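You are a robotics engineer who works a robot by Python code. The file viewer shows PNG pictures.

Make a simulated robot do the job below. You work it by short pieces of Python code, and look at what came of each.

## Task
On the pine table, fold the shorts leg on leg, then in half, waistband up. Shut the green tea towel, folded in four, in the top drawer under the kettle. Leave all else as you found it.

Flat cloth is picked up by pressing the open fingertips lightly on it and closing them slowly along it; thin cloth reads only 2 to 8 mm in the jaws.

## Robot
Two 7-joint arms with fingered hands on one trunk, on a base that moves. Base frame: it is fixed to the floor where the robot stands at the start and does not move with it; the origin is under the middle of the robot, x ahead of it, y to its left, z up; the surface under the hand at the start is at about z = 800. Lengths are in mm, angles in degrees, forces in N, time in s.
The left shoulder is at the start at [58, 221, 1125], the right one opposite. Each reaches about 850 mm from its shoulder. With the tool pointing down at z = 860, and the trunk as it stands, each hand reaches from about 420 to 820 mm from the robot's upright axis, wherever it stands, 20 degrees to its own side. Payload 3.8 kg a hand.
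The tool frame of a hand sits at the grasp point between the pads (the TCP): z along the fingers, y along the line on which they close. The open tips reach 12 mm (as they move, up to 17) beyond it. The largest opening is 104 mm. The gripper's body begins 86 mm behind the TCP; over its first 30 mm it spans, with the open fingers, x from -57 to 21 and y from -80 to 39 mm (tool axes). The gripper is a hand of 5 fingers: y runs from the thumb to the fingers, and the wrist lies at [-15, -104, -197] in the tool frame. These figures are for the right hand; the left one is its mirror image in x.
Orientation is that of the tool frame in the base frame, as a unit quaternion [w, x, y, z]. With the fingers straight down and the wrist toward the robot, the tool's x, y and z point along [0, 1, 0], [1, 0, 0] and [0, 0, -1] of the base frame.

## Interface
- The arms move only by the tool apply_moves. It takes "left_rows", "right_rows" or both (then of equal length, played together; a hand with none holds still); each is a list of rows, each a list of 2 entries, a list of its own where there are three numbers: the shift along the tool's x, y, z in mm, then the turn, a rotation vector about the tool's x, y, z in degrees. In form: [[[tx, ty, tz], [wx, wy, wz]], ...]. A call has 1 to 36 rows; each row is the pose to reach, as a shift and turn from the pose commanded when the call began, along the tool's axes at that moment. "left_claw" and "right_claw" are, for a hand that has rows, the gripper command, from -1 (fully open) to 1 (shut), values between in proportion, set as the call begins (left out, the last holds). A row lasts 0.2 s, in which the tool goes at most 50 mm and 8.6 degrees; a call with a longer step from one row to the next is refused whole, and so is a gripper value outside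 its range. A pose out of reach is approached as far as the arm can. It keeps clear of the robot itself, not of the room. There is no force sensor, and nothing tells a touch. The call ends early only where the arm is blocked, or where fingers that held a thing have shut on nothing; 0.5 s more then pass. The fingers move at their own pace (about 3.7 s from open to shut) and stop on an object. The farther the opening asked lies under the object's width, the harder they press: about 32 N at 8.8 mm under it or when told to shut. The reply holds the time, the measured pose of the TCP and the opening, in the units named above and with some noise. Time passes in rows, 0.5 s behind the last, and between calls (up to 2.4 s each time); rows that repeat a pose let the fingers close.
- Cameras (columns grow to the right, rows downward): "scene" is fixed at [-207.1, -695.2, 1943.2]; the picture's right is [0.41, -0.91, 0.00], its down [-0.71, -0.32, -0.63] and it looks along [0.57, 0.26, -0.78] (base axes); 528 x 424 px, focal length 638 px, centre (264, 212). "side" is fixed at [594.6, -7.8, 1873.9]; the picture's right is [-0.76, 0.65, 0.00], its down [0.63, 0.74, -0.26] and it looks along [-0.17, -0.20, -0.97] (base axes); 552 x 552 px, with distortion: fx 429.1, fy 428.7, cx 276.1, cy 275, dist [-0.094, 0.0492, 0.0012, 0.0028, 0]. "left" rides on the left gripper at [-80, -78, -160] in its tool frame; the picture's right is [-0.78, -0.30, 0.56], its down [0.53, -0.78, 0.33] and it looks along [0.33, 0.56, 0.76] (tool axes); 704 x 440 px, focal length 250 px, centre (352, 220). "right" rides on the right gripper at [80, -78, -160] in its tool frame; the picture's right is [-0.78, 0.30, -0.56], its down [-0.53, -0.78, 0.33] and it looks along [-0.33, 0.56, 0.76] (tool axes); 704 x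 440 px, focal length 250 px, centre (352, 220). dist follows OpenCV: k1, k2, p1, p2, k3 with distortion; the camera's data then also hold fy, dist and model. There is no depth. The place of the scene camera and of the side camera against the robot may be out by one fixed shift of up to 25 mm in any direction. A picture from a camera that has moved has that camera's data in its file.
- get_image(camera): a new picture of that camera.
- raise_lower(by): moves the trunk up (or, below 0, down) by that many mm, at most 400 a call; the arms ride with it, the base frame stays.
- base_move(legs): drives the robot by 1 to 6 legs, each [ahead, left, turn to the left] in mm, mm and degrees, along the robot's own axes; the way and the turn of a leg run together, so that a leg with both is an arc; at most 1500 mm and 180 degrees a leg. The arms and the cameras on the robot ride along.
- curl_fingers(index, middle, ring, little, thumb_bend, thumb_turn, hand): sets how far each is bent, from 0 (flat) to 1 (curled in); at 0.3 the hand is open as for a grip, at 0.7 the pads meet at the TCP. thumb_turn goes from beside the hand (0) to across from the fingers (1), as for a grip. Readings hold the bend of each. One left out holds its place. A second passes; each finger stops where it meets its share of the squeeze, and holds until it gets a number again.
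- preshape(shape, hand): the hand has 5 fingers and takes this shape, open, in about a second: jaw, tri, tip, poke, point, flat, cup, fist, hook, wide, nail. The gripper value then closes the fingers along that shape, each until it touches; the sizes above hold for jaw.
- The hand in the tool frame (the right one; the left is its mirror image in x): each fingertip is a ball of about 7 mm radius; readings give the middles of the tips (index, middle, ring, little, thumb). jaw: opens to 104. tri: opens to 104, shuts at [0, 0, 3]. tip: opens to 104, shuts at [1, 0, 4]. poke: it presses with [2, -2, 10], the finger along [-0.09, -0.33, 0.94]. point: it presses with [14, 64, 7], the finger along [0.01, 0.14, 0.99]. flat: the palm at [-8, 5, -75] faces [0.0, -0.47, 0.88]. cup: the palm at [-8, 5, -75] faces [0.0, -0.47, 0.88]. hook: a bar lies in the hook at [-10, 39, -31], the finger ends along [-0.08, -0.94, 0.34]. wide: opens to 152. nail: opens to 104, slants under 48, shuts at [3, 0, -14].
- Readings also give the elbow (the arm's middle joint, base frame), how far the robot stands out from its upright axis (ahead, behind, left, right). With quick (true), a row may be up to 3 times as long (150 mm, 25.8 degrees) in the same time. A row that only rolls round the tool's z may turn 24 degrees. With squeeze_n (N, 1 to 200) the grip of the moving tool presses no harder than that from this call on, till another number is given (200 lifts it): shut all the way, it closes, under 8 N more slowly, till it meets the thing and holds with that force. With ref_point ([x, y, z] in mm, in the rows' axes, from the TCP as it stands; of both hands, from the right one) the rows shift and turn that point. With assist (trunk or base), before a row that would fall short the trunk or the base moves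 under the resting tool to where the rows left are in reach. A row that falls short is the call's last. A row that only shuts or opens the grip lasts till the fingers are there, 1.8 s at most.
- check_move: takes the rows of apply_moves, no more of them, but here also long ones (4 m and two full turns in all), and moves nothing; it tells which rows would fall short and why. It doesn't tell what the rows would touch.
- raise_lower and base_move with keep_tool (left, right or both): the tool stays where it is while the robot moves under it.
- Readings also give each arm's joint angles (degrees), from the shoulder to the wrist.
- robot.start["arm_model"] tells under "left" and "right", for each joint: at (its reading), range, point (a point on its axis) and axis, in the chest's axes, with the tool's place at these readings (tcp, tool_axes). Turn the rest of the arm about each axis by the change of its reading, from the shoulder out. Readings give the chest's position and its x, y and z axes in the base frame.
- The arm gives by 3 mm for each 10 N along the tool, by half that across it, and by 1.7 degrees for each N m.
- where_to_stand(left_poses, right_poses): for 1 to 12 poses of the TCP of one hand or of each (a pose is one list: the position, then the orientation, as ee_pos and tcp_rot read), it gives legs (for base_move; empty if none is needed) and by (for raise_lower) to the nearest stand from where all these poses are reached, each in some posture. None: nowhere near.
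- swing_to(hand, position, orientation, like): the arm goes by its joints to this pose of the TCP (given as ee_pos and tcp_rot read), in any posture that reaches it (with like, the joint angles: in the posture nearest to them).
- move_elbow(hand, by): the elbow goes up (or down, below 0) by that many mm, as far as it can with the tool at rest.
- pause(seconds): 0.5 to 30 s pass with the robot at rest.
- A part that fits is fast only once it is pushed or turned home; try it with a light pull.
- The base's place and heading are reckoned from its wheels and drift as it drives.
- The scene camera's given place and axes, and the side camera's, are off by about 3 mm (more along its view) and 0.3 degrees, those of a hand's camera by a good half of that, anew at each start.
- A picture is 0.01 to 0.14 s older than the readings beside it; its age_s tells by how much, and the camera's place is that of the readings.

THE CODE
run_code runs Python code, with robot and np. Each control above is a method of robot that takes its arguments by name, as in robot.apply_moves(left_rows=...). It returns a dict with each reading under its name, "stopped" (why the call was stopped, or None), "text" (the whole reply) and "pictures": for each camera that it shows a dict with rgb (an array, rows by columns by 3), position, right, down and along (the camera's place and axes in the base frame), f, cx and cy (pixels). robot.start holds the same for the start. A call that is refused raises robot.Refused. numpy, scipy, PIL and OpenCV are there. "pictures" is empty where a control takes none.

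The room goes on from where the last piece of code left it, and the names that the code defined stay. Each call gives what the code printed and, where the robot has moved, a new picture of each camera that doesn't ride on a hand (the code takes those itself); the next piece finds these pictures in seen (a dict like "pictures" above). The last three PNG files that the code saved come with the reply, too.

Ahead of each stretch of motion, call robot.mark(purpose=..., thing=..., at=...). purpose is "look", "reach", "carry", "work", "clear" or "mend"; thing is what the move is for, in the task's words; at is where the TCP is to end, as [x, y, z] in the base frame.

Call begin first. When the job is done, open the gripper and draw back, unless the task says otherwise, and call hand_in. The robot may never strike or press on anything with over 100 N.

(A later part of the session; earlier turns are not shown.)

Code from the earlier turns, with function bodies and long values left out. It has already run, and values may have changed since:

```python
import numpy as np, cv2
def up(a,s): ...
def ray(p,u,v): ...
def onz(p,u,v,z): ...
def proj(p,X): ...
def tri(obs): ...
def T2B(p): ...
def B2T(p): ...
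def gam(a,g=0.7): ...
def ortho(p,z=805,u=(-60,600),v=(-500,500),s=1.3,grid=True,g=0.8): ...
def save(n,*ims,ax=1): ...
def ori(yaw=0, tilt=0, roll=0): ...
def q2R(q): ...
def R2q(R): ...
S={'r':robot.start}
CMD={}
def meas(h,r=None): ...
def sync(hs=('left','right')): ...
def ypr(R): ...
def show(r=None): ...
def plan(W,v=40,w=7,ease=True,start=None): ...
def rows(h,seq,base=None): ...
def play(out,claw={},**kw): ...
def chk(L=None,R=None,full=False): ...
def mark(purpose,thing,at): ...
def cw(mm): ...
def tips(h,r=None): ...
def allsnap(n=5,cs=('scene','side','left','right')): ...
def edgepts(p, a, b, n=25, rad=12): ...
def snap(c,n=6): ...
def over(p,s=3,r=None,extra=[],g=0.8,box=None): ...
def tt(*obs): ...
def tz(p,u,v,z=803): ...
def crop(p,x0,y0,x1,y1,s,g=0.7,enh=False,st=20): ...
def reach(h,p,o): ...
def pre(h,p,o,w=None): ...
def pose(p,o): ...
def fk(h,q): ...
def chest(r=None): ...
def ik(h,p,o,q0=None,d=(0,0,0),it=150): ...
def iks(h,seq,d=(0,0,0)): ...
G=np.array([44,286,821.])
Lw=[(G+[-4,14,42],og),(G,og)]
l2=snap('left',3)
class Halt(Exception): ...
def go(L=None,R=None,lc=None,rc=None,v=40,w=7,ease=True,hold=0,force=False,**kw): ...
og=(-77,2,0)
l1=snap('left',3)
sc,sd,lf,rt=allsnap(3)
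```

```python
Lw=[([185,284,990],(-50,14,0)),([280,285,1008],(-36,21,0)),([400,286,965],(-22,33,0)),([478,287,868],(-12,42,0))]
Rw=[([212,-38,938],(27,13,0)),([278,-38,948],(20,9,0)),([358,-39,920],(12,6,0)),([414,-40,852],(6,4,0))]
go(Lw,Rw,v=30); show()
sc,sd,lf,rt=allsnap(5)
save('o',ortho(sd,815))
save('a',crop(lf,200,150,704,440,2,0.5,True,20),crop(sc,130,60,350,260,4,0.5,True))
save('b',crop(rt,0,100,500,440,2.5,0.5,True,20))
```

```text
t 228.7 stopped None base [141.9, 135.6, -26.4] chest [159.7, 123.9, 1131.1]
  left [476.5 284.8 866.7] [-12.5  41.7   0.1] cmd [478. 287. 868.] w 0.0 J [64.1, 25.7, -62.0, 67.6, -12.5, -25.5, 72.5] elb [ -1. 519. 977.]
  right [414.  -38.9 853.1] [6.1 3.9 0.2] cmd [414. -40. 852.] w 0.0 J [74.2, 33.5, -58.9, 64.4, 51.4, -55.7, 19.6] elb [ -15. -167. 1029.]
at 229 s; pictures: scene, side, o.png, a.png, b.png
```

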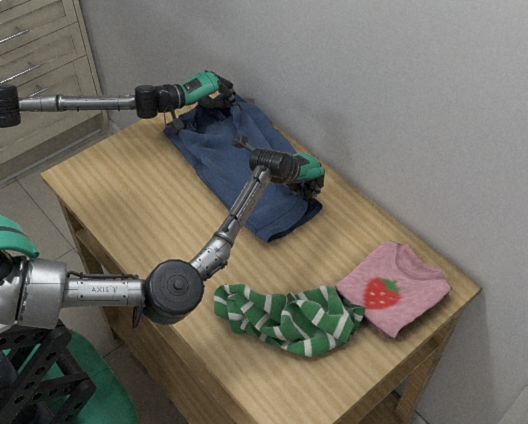

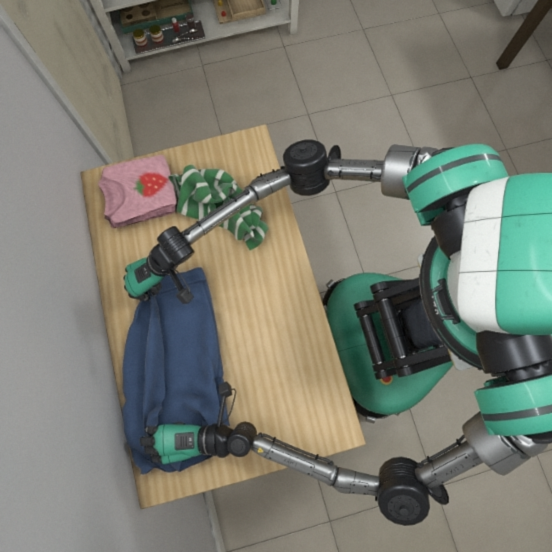

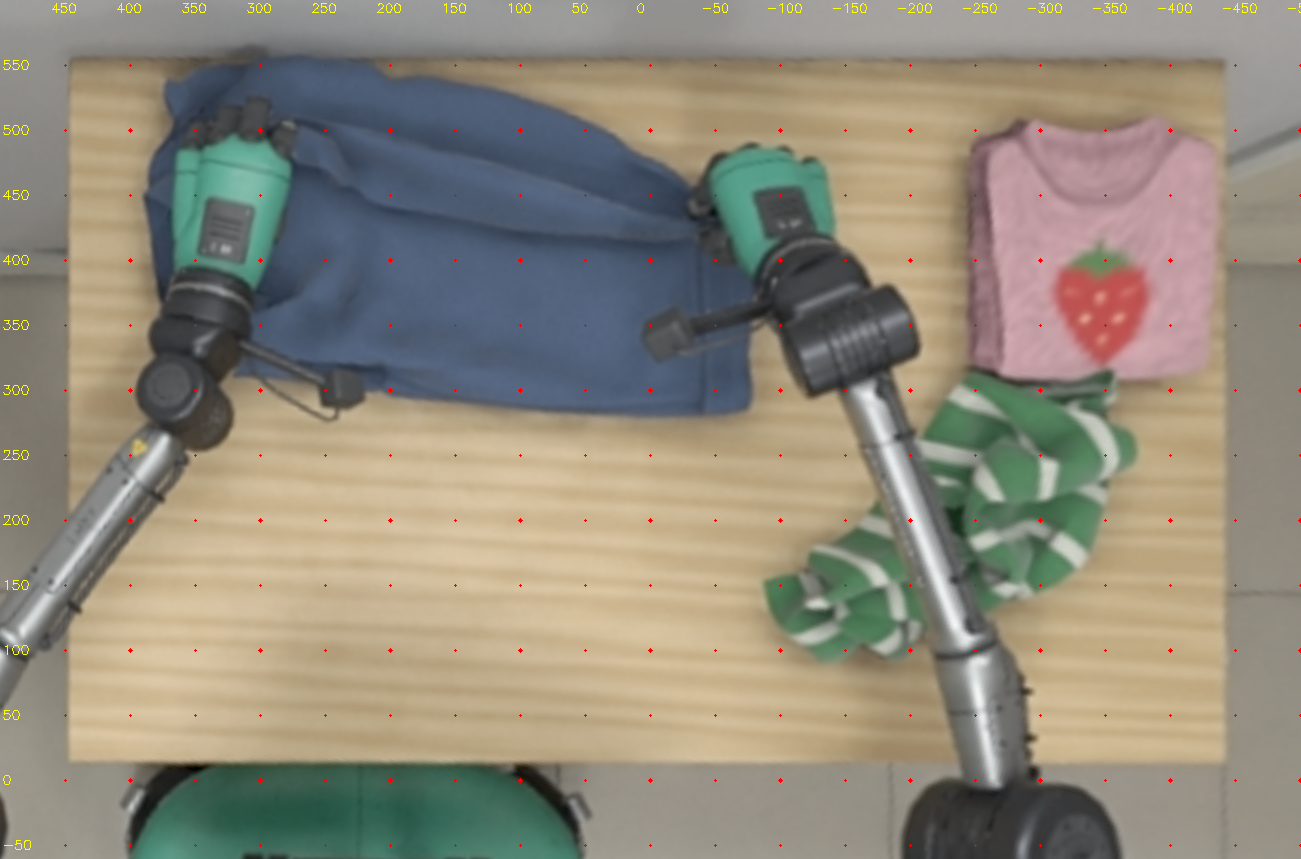

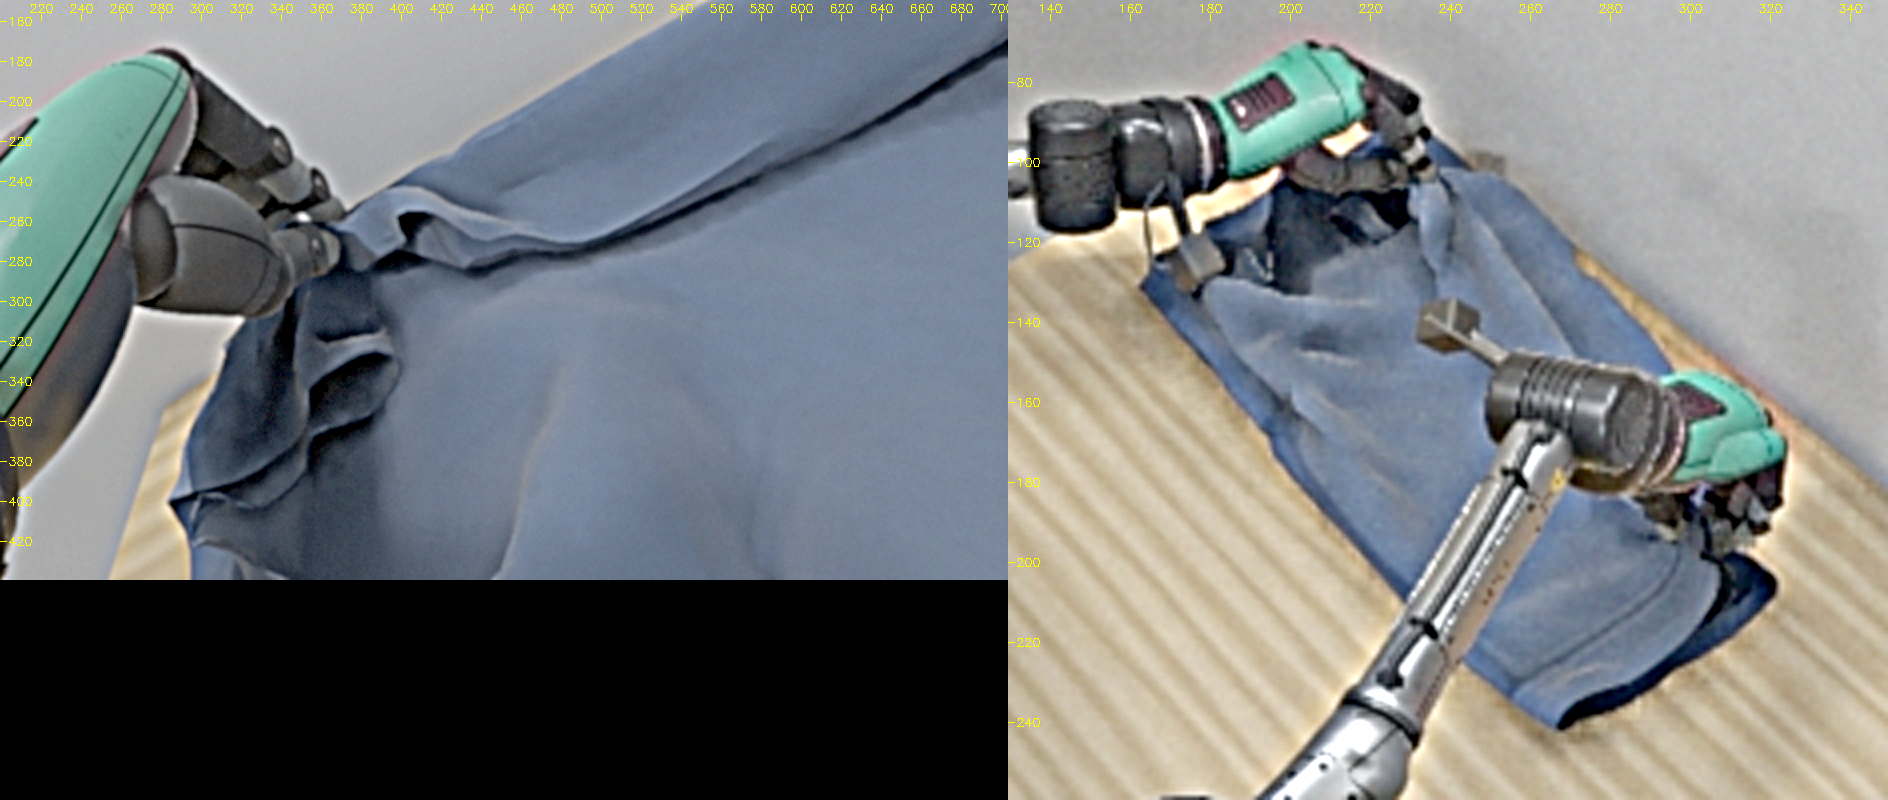

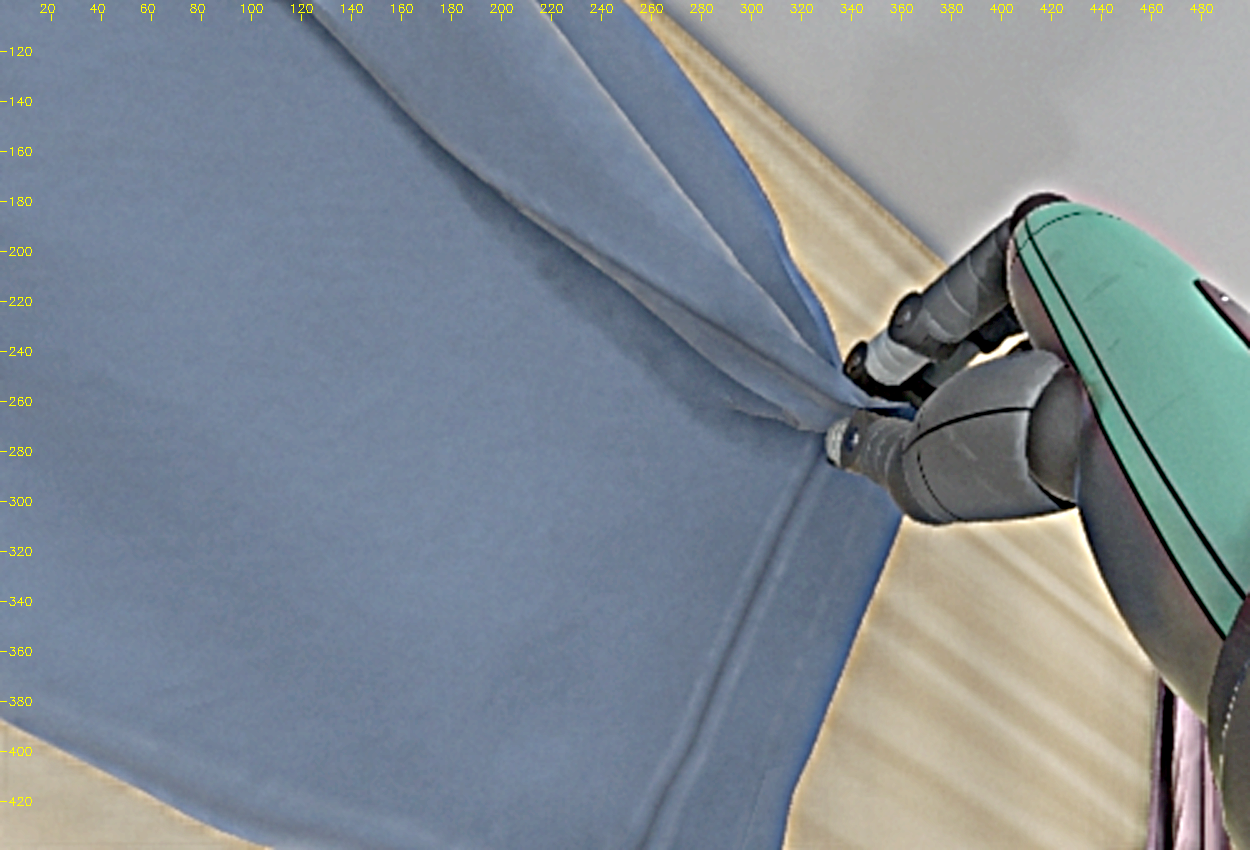

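```python
go([([482,288,840],(-12,38,0))],[([420,-40,826],(5,1,0))],v=14)
mark('clear','shorts',[400,330,960])
go([([484,288,840],),([503,290,842],(-12,42,0)),([498,292,880],(-12,42,0))],[([422,-40,826],),([448,-40,828],(5,6,0)),([450,-40,870],(5,10,0))],lc=cw(44),rc=cw(44),v=[0.7,8,20],ease=False); show()
go([([430,330,950],(-25,30,0)),([370,400,970],(-35,25,0))],[([400,-60,940],(15,12,0)),([330,-90,970],(25,12,0))],v=42); show()
sc,sd,lf,rt=allsnap(8)
save('o',ortho(sd,815))
save('a',crop(lf,250,0,704,440,2.6,0.5,True,20))
save('b',crop(rt,0,0,400,300,2.2,0.5,True,20),crop(sc,150,70,340,260,4,0.5,True))
```

```text
t 233.4 stopped None base [141.9, 135.6, -26.4] chest [159.9, 123.7, 1130.7]
  left [497.2 292.3 878.4] [-11.9  41.8  -0.1] cmd [498. 292. 880.] w 44.9 J [67.1, 23.7, -61.8, 62.0, -9.3, -22.9, 69.7] elb [  9. 509. 987.]
  right [449.2 -40.  870.1] [5.2 9.8 0.2] cmd [450. -40. 870.] w 44.5 J [76.5, 30.4, -59.2, 57.9, 50.0, -49.1, 18.9] elb [  -4. -152. 1035.]
t 235.3 stopped None base [141.9, 135.6, -26.4] chest [160.6, 123.6, 1130.9]
  left [369.7 399.4 968.6] [-35.1  24.9  -0. ] cmd [370. 400. 970.] w 44.9 J [101.1, 61.1, -95.3, 90.9, 98.6, -24.3, -8.9] elb [ -62.  659. 1126.]
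  right [330.3 -90.  969.5] [25.1 12.   0.1] cmd [330. -90. 970.] w 44.5 J [70.3, 58.3, -47.8, 90.5, 76.9, -57.2, -2.7] elb [ -98. -261. 1058.]
at 235 s; pictures: scene, side, o.png, a.png, b.png
```

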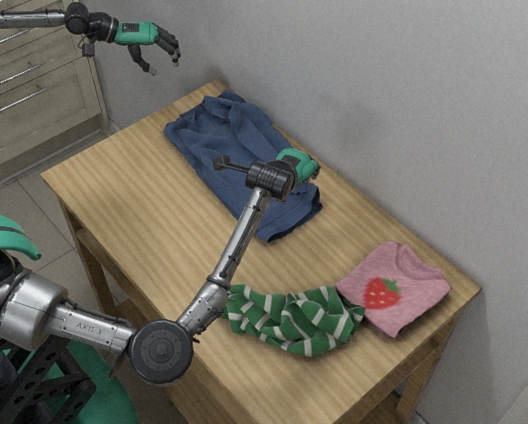

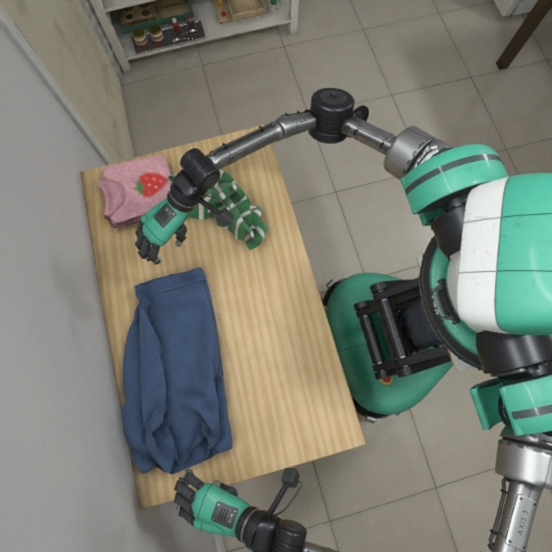

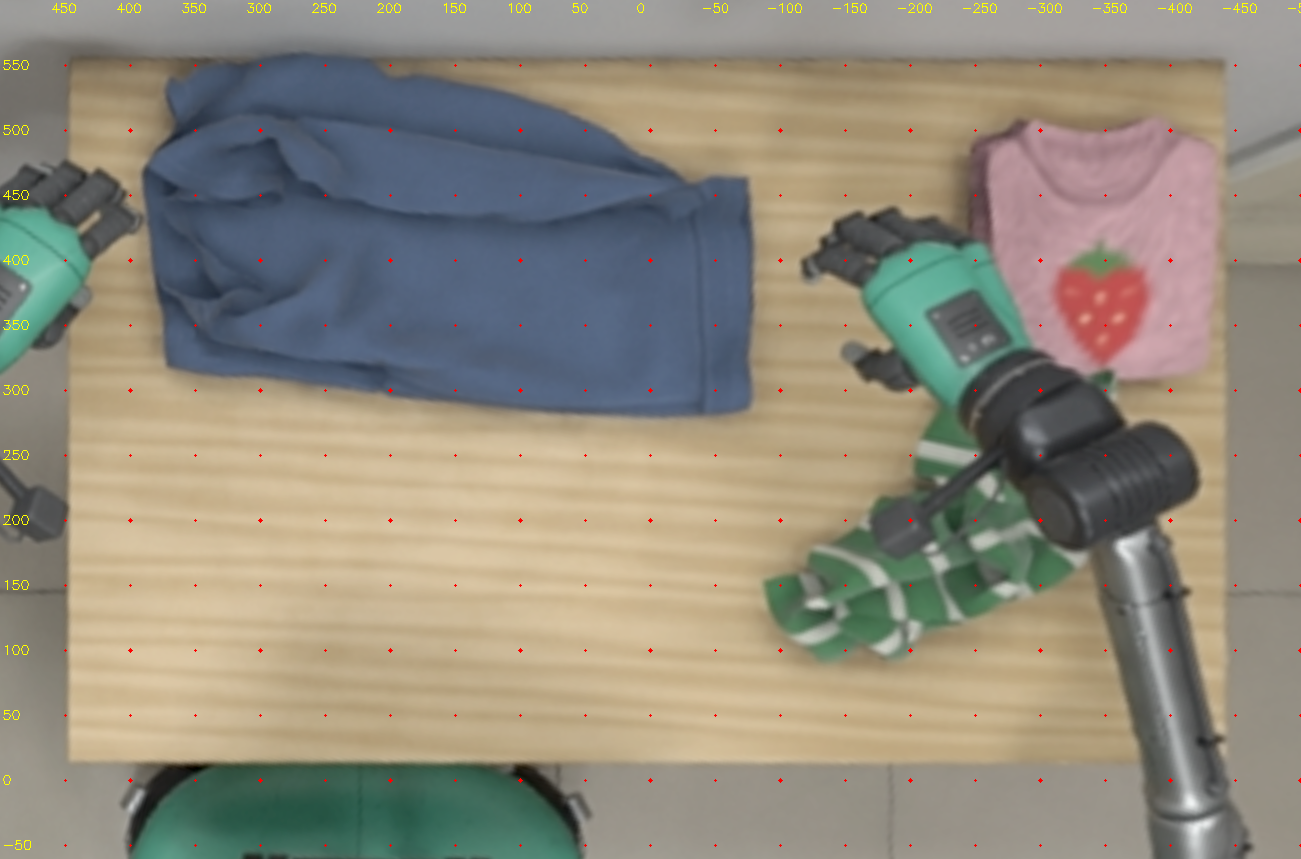

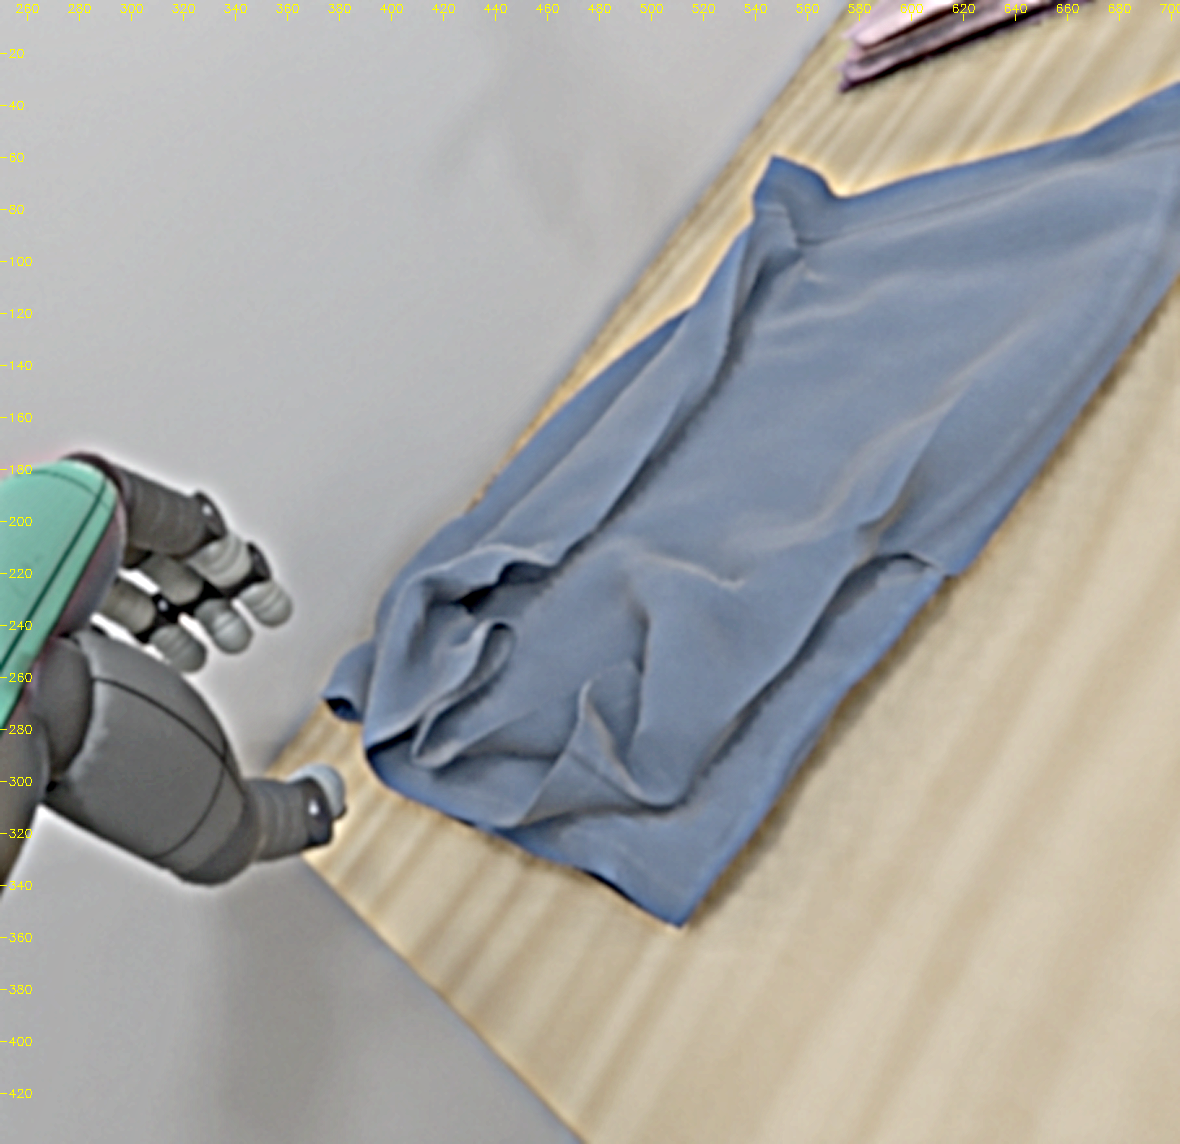

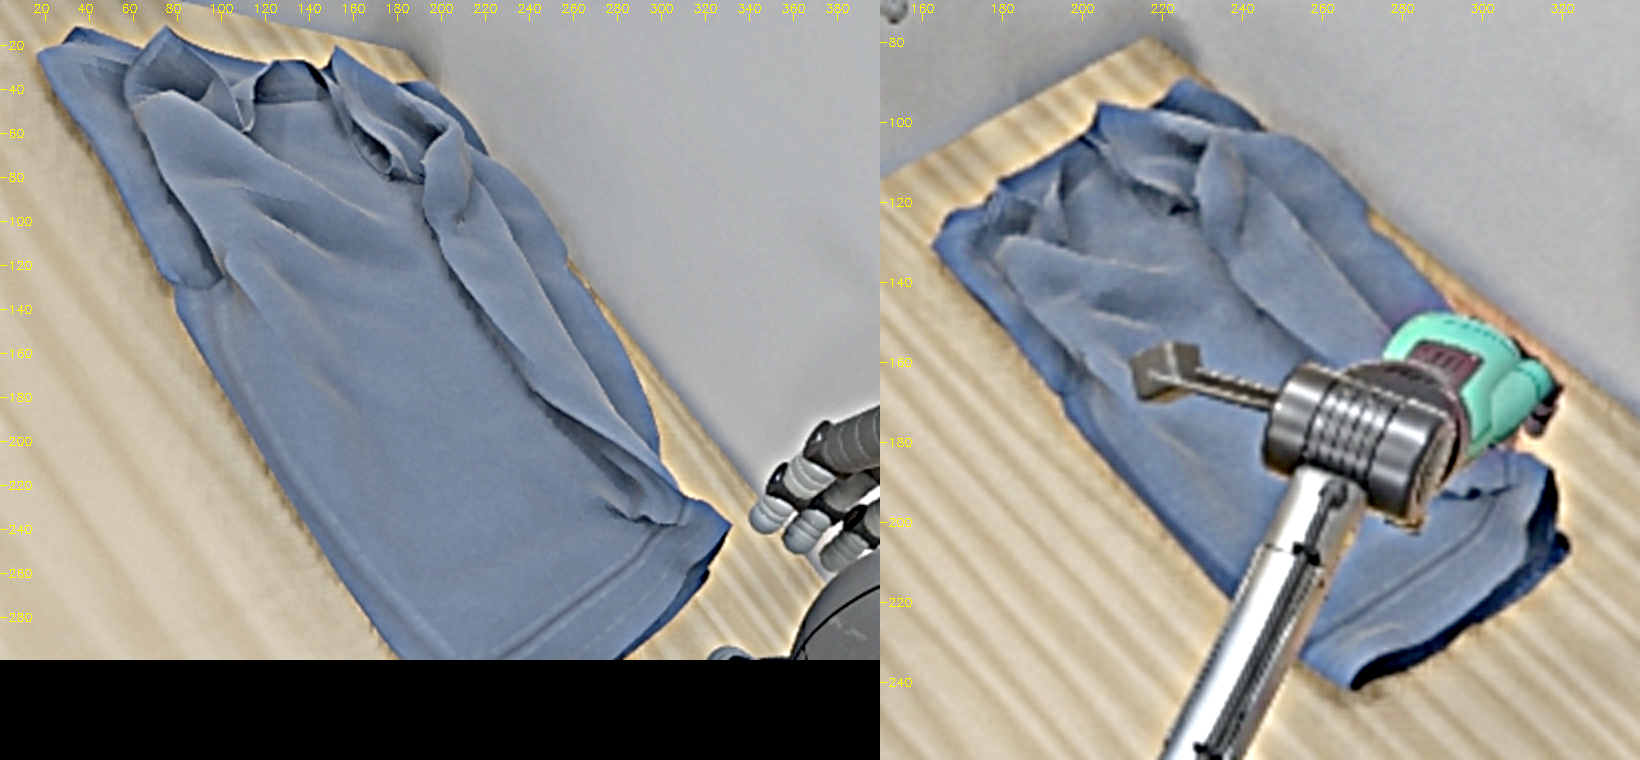

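```python
sc,sd,lf,rt=allsnap(100)
show()
import inspect
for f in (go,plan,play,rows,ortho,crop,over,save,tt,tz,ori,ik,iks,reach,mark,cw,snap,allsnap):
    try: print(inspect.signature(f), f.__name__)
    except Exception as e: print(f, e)
save('a.png',ortho(sd,803))
save('b.png',gam(lf['rgb']) if False else lf['rgb'],rt['rgb'],ax=0)
```

```text
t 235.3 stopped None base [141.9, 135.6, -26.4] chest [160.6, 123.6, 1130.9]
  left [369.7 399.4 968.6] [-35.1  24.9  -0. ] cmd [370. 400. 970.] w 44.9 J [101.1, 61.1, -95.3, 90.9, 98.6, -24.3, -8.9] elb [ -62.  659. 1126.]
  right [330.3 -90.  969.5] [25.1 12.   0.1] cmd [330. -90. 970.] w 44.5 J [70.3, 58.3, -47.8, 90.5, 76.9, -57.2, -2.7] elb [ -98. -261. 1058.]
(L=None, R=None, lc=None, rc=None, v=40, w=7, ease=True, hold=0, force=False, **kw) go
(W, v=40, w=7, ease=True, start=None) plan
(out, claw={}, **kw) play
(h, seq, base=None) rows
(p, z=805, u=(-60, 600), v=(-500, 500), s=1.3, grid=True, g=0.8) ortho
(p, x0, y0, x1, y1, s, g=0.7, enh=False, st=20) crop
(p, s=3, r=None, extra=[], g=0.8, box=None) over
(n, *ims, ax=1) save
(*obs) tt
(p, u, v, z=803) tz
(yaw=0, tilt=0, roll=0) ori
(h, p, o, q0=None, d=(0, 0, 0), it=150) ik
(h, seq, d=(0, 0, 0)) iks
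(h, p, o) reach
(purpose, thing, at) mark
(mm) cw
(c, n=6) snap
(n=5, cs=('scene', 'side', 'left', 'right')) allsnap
at 235 s; pictures: a.png.png, b.png.png
```

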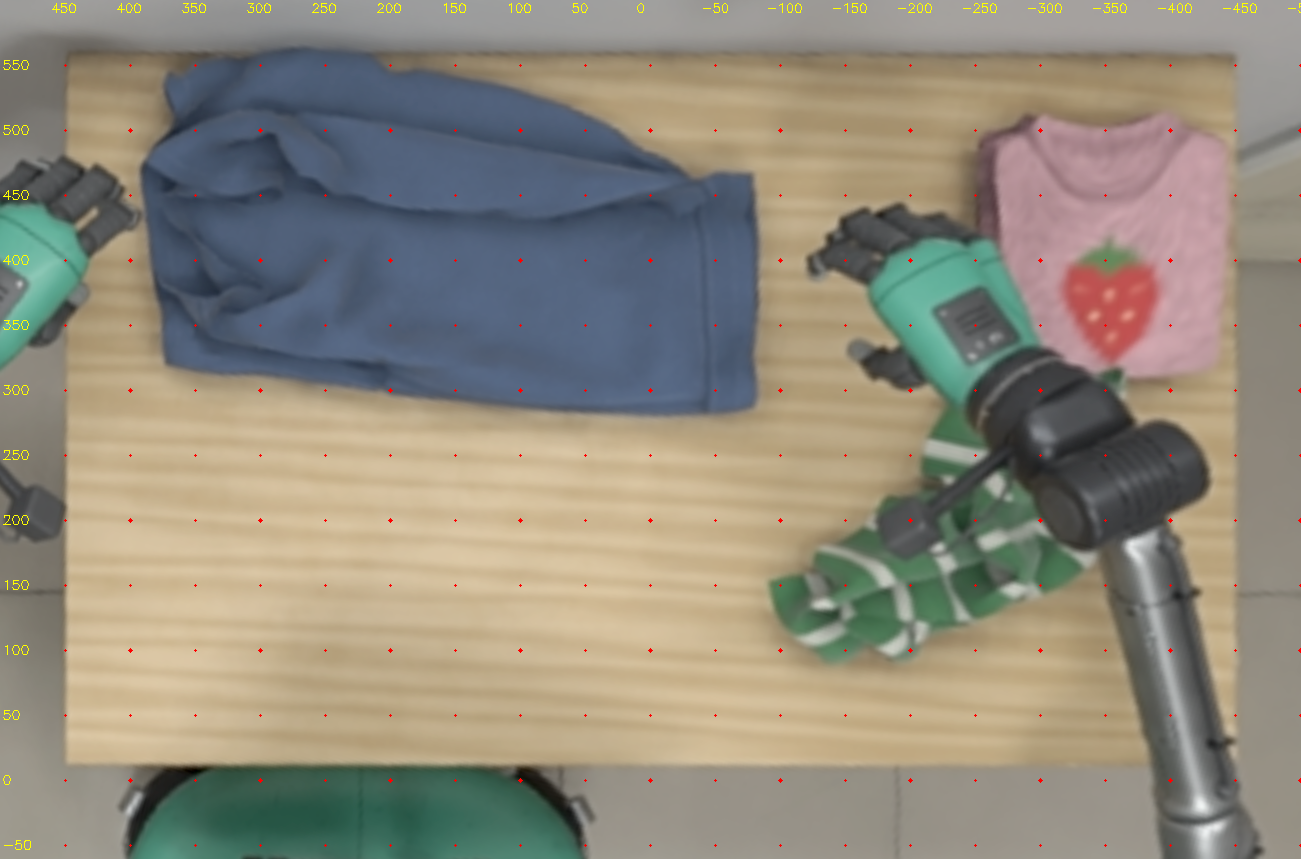

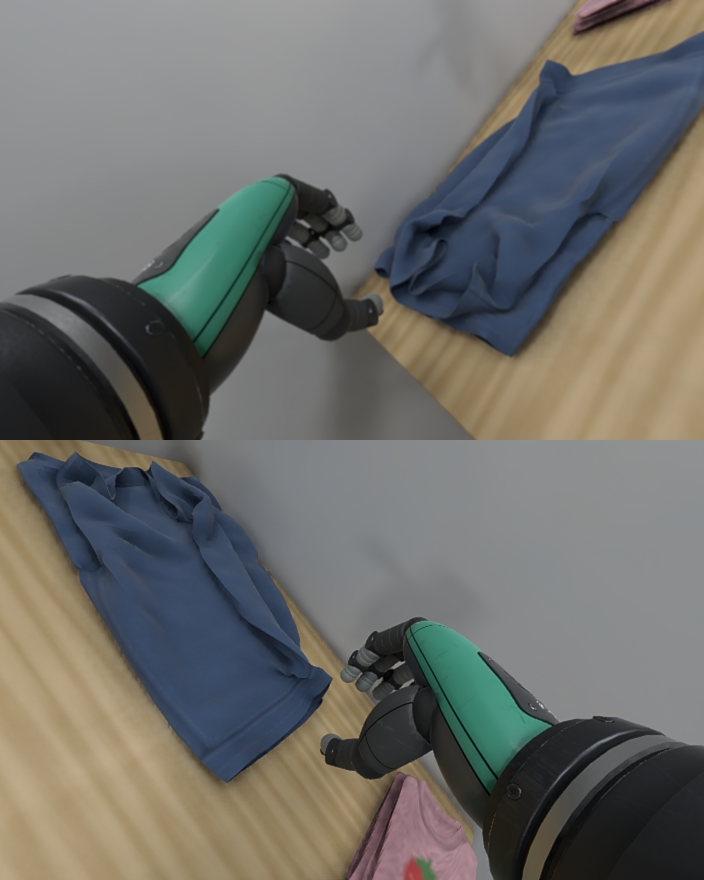

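```python
save('a',crop(lf,360,170,560,370,5,0.6,True,20))
save('b',crop(rt,10,0,250,200,5,0.6,True,20))
save('c',ortho(sd,812,u=(280,590),v=(150,430),s=3.5,g=0.55))
print(lf['position'],B2T(np.array(lf['position'])),B2T(np.array(rt['position'])))
```

```text
[ 696.1  109.2 1080.5] [ 210.81279086  414.18639187 1080.5       ] [ 196.65637452  -64.5275163  1110.7       ]
at 235 s; pictures: a.png, b.png, c.png
```

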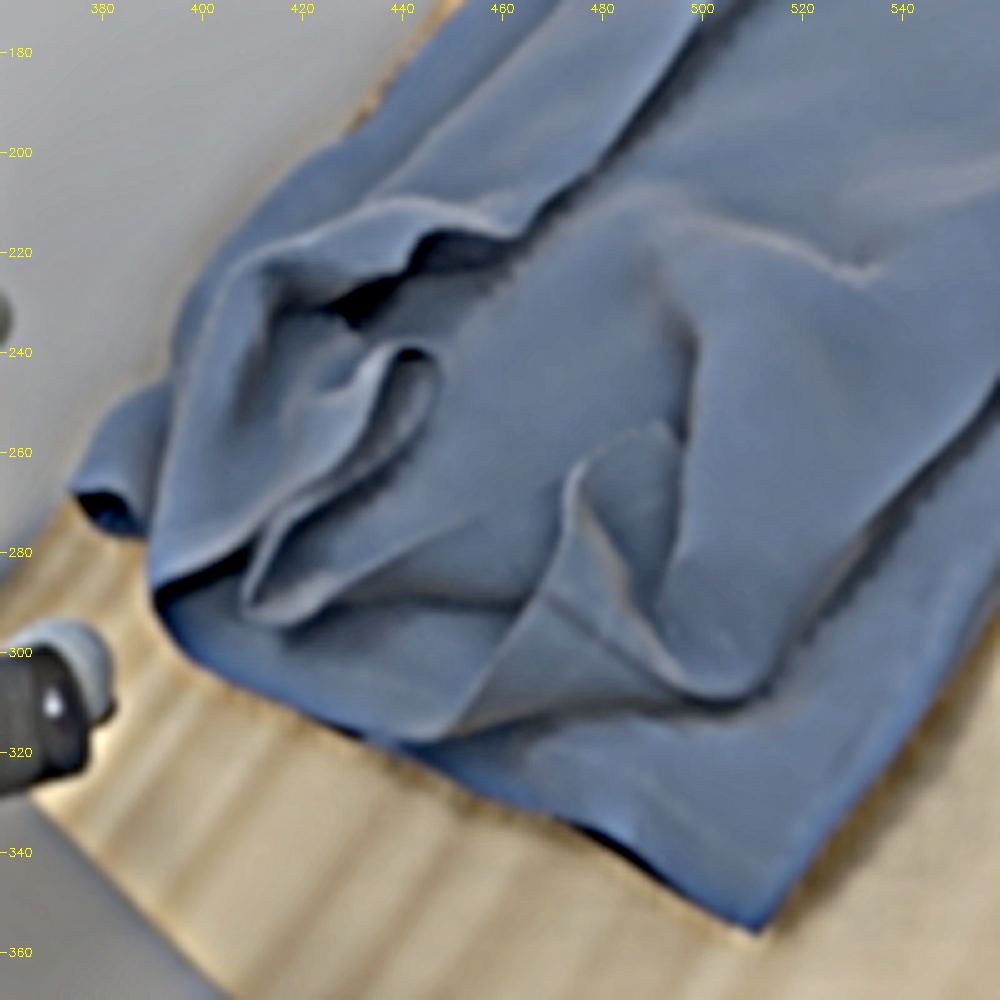

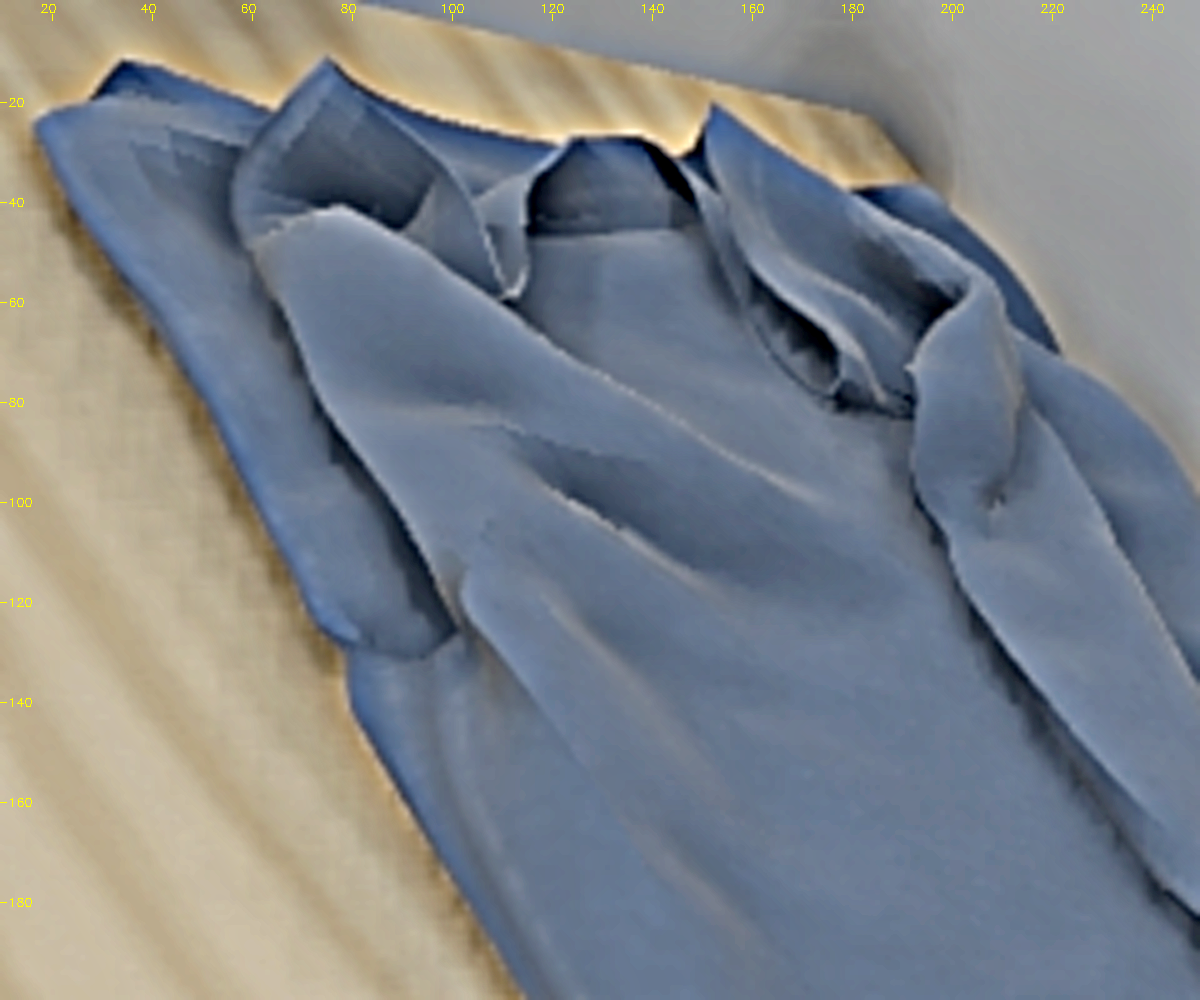

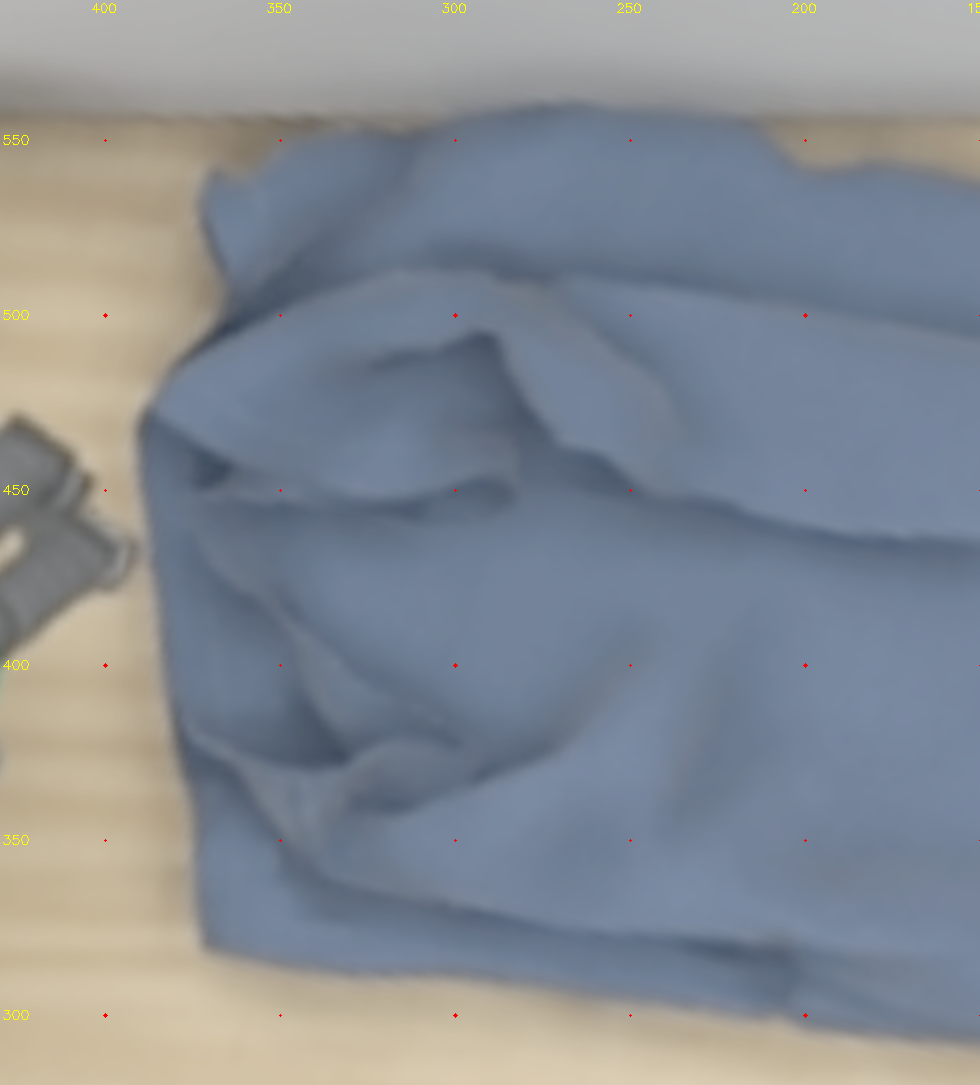

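```python
print('inner tip',tt((lf,476,263),(rt,75,11)))
print('inner low',tt((lf,495,255),(rt,111,59)))
print('outer loop',tt((lf,443,240),(rt,180,81)))
print('outer hem hinge',tt((lf,391,288),(rt,152,20)))
print('lower inner corner',tt((lf,510,355),(rt,35,12)),tz(lf,510,355,803),tz(rt,35,12,803),tz(rt,17,24,803))
print('strip bump',tt((lf,412,223),(rt,205,55)))
print('strip bump2',tt((lf,440,210),(rt,213,80)))
for n,(u,v) in dict(loop=(443,240),loopend=(410,290),hinge=(391,288),hemA=(447,317),hemB=(500,310),lowouter=(375,267),tip=(476,263),tiplow=(495,255),ridge=(465,215)).items():
    print(n,[tz(lf,u,v,z).round(0) for z in (808,820,835)])
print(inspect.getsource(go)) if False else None
```

```text
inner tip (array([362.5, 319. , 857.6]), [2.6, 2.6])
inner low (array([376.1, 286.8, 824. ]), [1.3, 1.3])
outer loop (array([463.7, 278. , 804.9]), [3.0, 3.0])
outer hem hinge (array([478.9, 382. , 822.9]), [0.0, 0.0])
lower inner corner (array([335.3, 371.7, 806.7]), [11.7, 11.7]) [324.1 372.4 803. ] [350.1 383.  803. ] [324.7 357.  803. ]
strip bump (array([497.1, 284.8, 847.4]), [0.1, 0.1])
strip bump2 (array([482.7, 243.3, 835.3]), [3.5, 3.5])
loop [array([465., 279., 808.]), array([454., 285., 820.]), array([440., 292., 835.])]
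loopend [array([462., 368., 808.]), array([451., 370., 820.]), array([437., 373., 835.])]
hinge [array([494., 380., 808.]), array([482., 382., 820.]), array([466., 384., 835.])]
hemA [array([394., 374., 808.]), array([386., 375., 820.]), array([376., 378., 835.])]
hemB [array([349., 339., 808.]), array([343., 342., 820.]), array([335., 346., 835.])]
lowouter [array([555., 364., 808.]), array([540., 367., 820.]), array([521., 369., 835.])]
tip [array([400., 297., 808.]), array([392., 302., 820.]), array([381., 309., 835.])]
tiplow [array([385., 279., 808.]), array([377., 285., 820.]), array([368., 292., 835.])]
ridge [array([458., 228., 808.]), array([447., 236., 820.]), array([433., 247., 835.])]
at 235 s; pictures: none, as the robot has not moved
```

```python
for p,o in [((365,320,839),(-20,15,0)),((330,362,832),(-45,45,0)),((455,290,828),(-25,30,0)),((535,362,835),(-15,45,0))]:
    print(p,o,ik('left',p,o))
for p,o in [((445,120,828),(20,30,0)),((530,115,835),(15,50,0))]:
    print(p,o,ik('right',p,o),ik('right',p,o,d=(40,0,0)))
mark('reach','inner hem corner of the shorts',(365,320,839))
go([((368,335,915),(-22,17,0)),((366,321,880),(-20,15,0))],None,v=35)
lf2=snap('left'); sd2=snap('side')
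show()
save('a',over(lf2,3,extra=[(362.5,319,857.6),(455,285,818)],box=(250,120,600,420)))
```

```text
(365, 320, 839) (-20, 15, 0) (array([ 70.,  43., -70.,  90.,  40., -43.,  38.]), 0.0, 0.0, array([ -24.,  598., 1020.]))
(330, 362, 832) (-45, 45, 0) (array([ 24.,  22.,  -3.,  87.,  91., -45., -68.]), 0.0, 0.0, array([-138.,  529.,  869.]))
(455, 290, 828) (-25, 30, 0) (array([ 70.,  30., -70.,  64.,  40., -18.,  27.]), 0.0, 0.0, array([   4.,  538., 1000.]))
(535, 362, 835) (-15, 45, 0) (array([ 68.,  17., -56.,  33.,  29.,   5.,  25.]), 0.0, 0.0, array([ 19., 478., 990.]))
(445, 120, 828) (20, 30, 0) (array([ 62.,  21., -55.,  65.,  26., -25.,  27.]), 0.0, 0.0, array([ -20., -109.,  965.])) (array([ 55.,  27., -53.,  79.,  19., -31.,  33.]), 0.0, 0.0, array([  -6., -134.,  947.]))
(530, 115, 835) (15, 50, 0) (array([ 73.,  -3., -47.,  11.,  25.,  17.,  16.]), 2.1, 0.1, array([  20.,   11., 1011.])) (array([ 52.,   4., -26.,  49.,  -6.,  -0.,  26.]), 0.0, 0.0, array([  6., -32., 925.]))
t 236.9 stopped None base [141.9, 135.6, -26.4] chest [160.2, 123.9, 1131.3]
  left [364.9 320.7 878.2] [-19.8  14.7   0.1] cmd [366. 321. 880.] w 44.9 J [98.7, 45.9, -102.1, 92.4, 49.2, -36.1, 52.5] elb [  -7.  605. 1115.]
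  right [330.  -89.8 969.7] [25.  11.9  0.2] cmd [330. -90. 970.] w 44.5 J [71.4, 58.7, -49.5, 90.3, 77.6, -56.6, -2.6] elb [ -97. -262. 1061.]
at 237 s; pictures: scene, side, a.png
```

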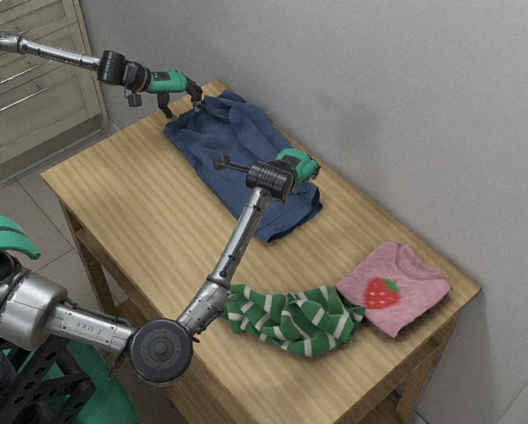

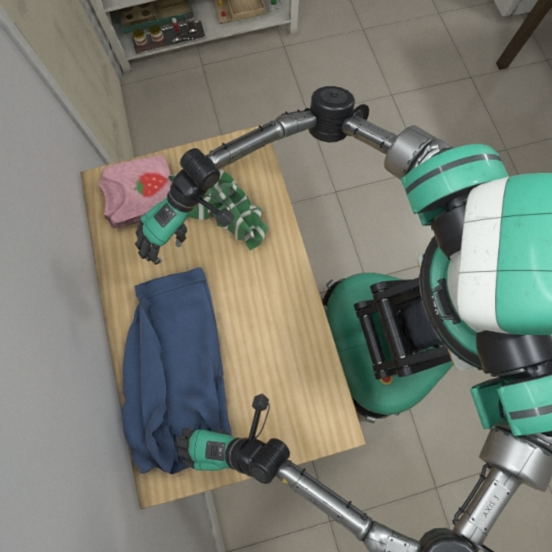

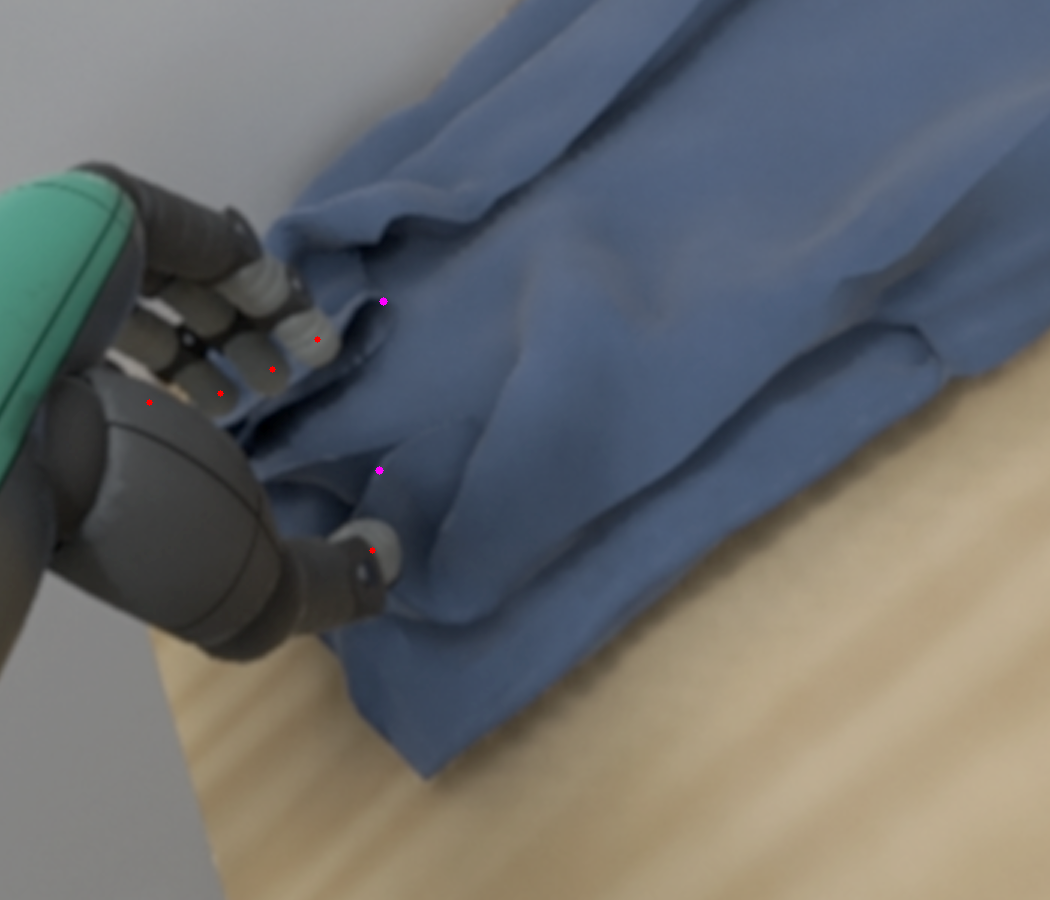

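```python
save('a',crop(lf2,310,170,470,340,6,0.6,True,10))
print(tt((lf,495,255),(lf2,410.7,259.3)))
for uv in [(386.7,265.7),(380,272),(376,277),(372,283)]:
    print(uv,tt((lf,476,263),(lf2,*uv)),tt((rt,75,11),(lf2,*uv)))
print(tt((lf,443,240),(lf2,375,219)))
print(tt((lf,510,355),(lf2,392.3,379.3)))
```

```text
(array([370.3, 290.4, 830.9]), [0.1, 0.1])
(386.7, 265.7) (array([379.7, 309.6, 837.2]), [0.0, 0.0]) (array([355. , 305.7, 865.2]), [0.5, 0.5])
(380, 272) (array([369.8, 315.6, 850.4]), [0.7, 0.7]) (array([358.8, 313.5, 860.5]), [1.1, 1.1])
(376, 277) (array([363.5, 319.2, 858.1]), [1.4, 1.4]) (array([361.3, 319.3, 856.7]), [1.2, 1.2])
(372, 283) (array([357. , 322.9, 865.7]), [2.4, 2.4]) (array([364.1, 326.1, 852.1]), [1.0, 1.0])
(array([450.6, 286.2, 824.3]), [0.9, 0.9])
(array([323.1, 372.5, 802.5]), [1.1, 1.1])
at 237 s; pictures: a.png
```

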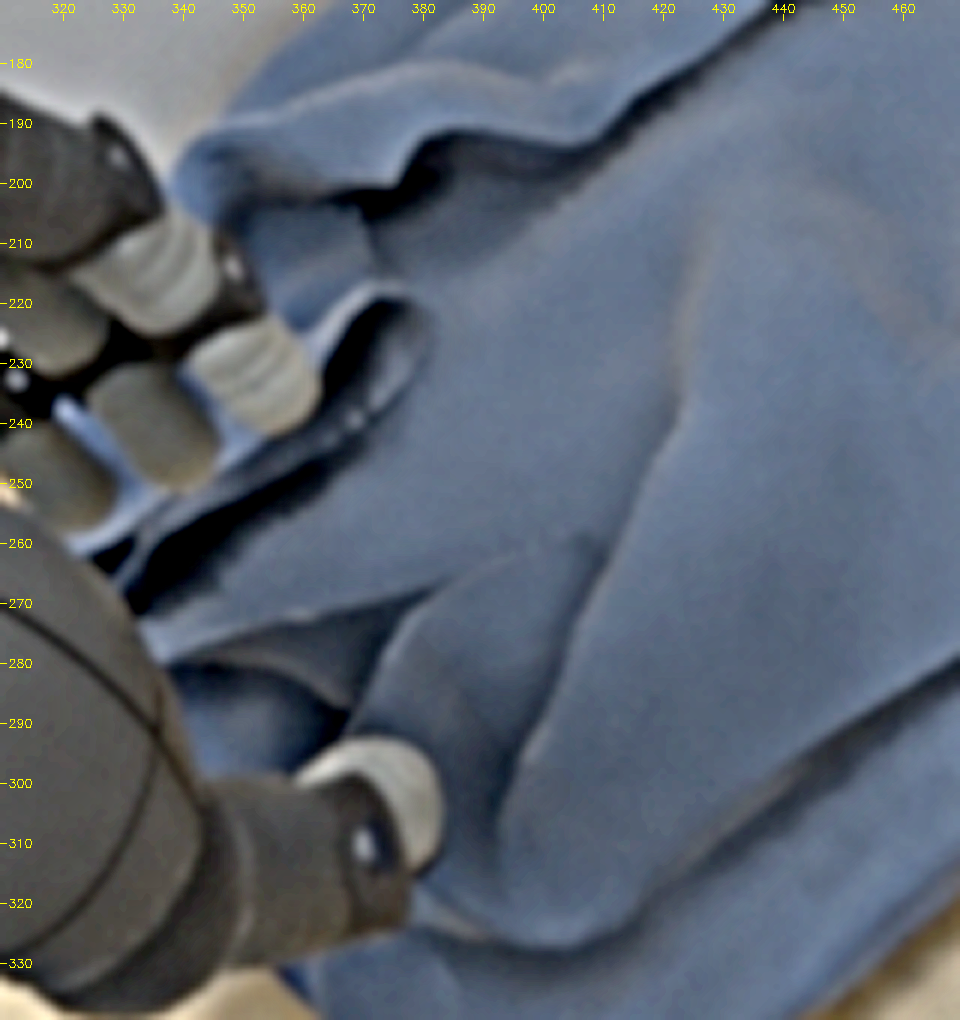

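```python
go([((364,320,840),(-20,15,0))],None,v=25)
go([(None,)],None,lc=1,ease=False)
lf3=snap('left'); rt3=snap('right')
show()
save('a',crop(lf3,270,150,520,380,4,0.6,True,20))
save('b',crop(rt3,10,0,250,200,4,0.6,True,20))
```

```text
t 240.5 stopped None base [141.9, 135.6, -26.4] chest [160.1, 123.8, 1131.3]
  left [363.  319.5 838.6] [-19.9  14.7  -0. ] cmd [364. 320. 840.] w 0.0 J [93.4, 44.7, -101.5, 90.4, 42.8, -33.7, 56.0] elb [  -5.  601. 1095.]
  right [330.  -90.  969.8] [25.  11.9  0.2] cmd [330. -90. 970.] w 44.5 J [71.4, 58.7, -49.5, 90.3, 77.6, -56.6, -2.6] elb [ -97. -262. 1061.]
at 241 s; pictures: scene, side, a.png, b.png
```

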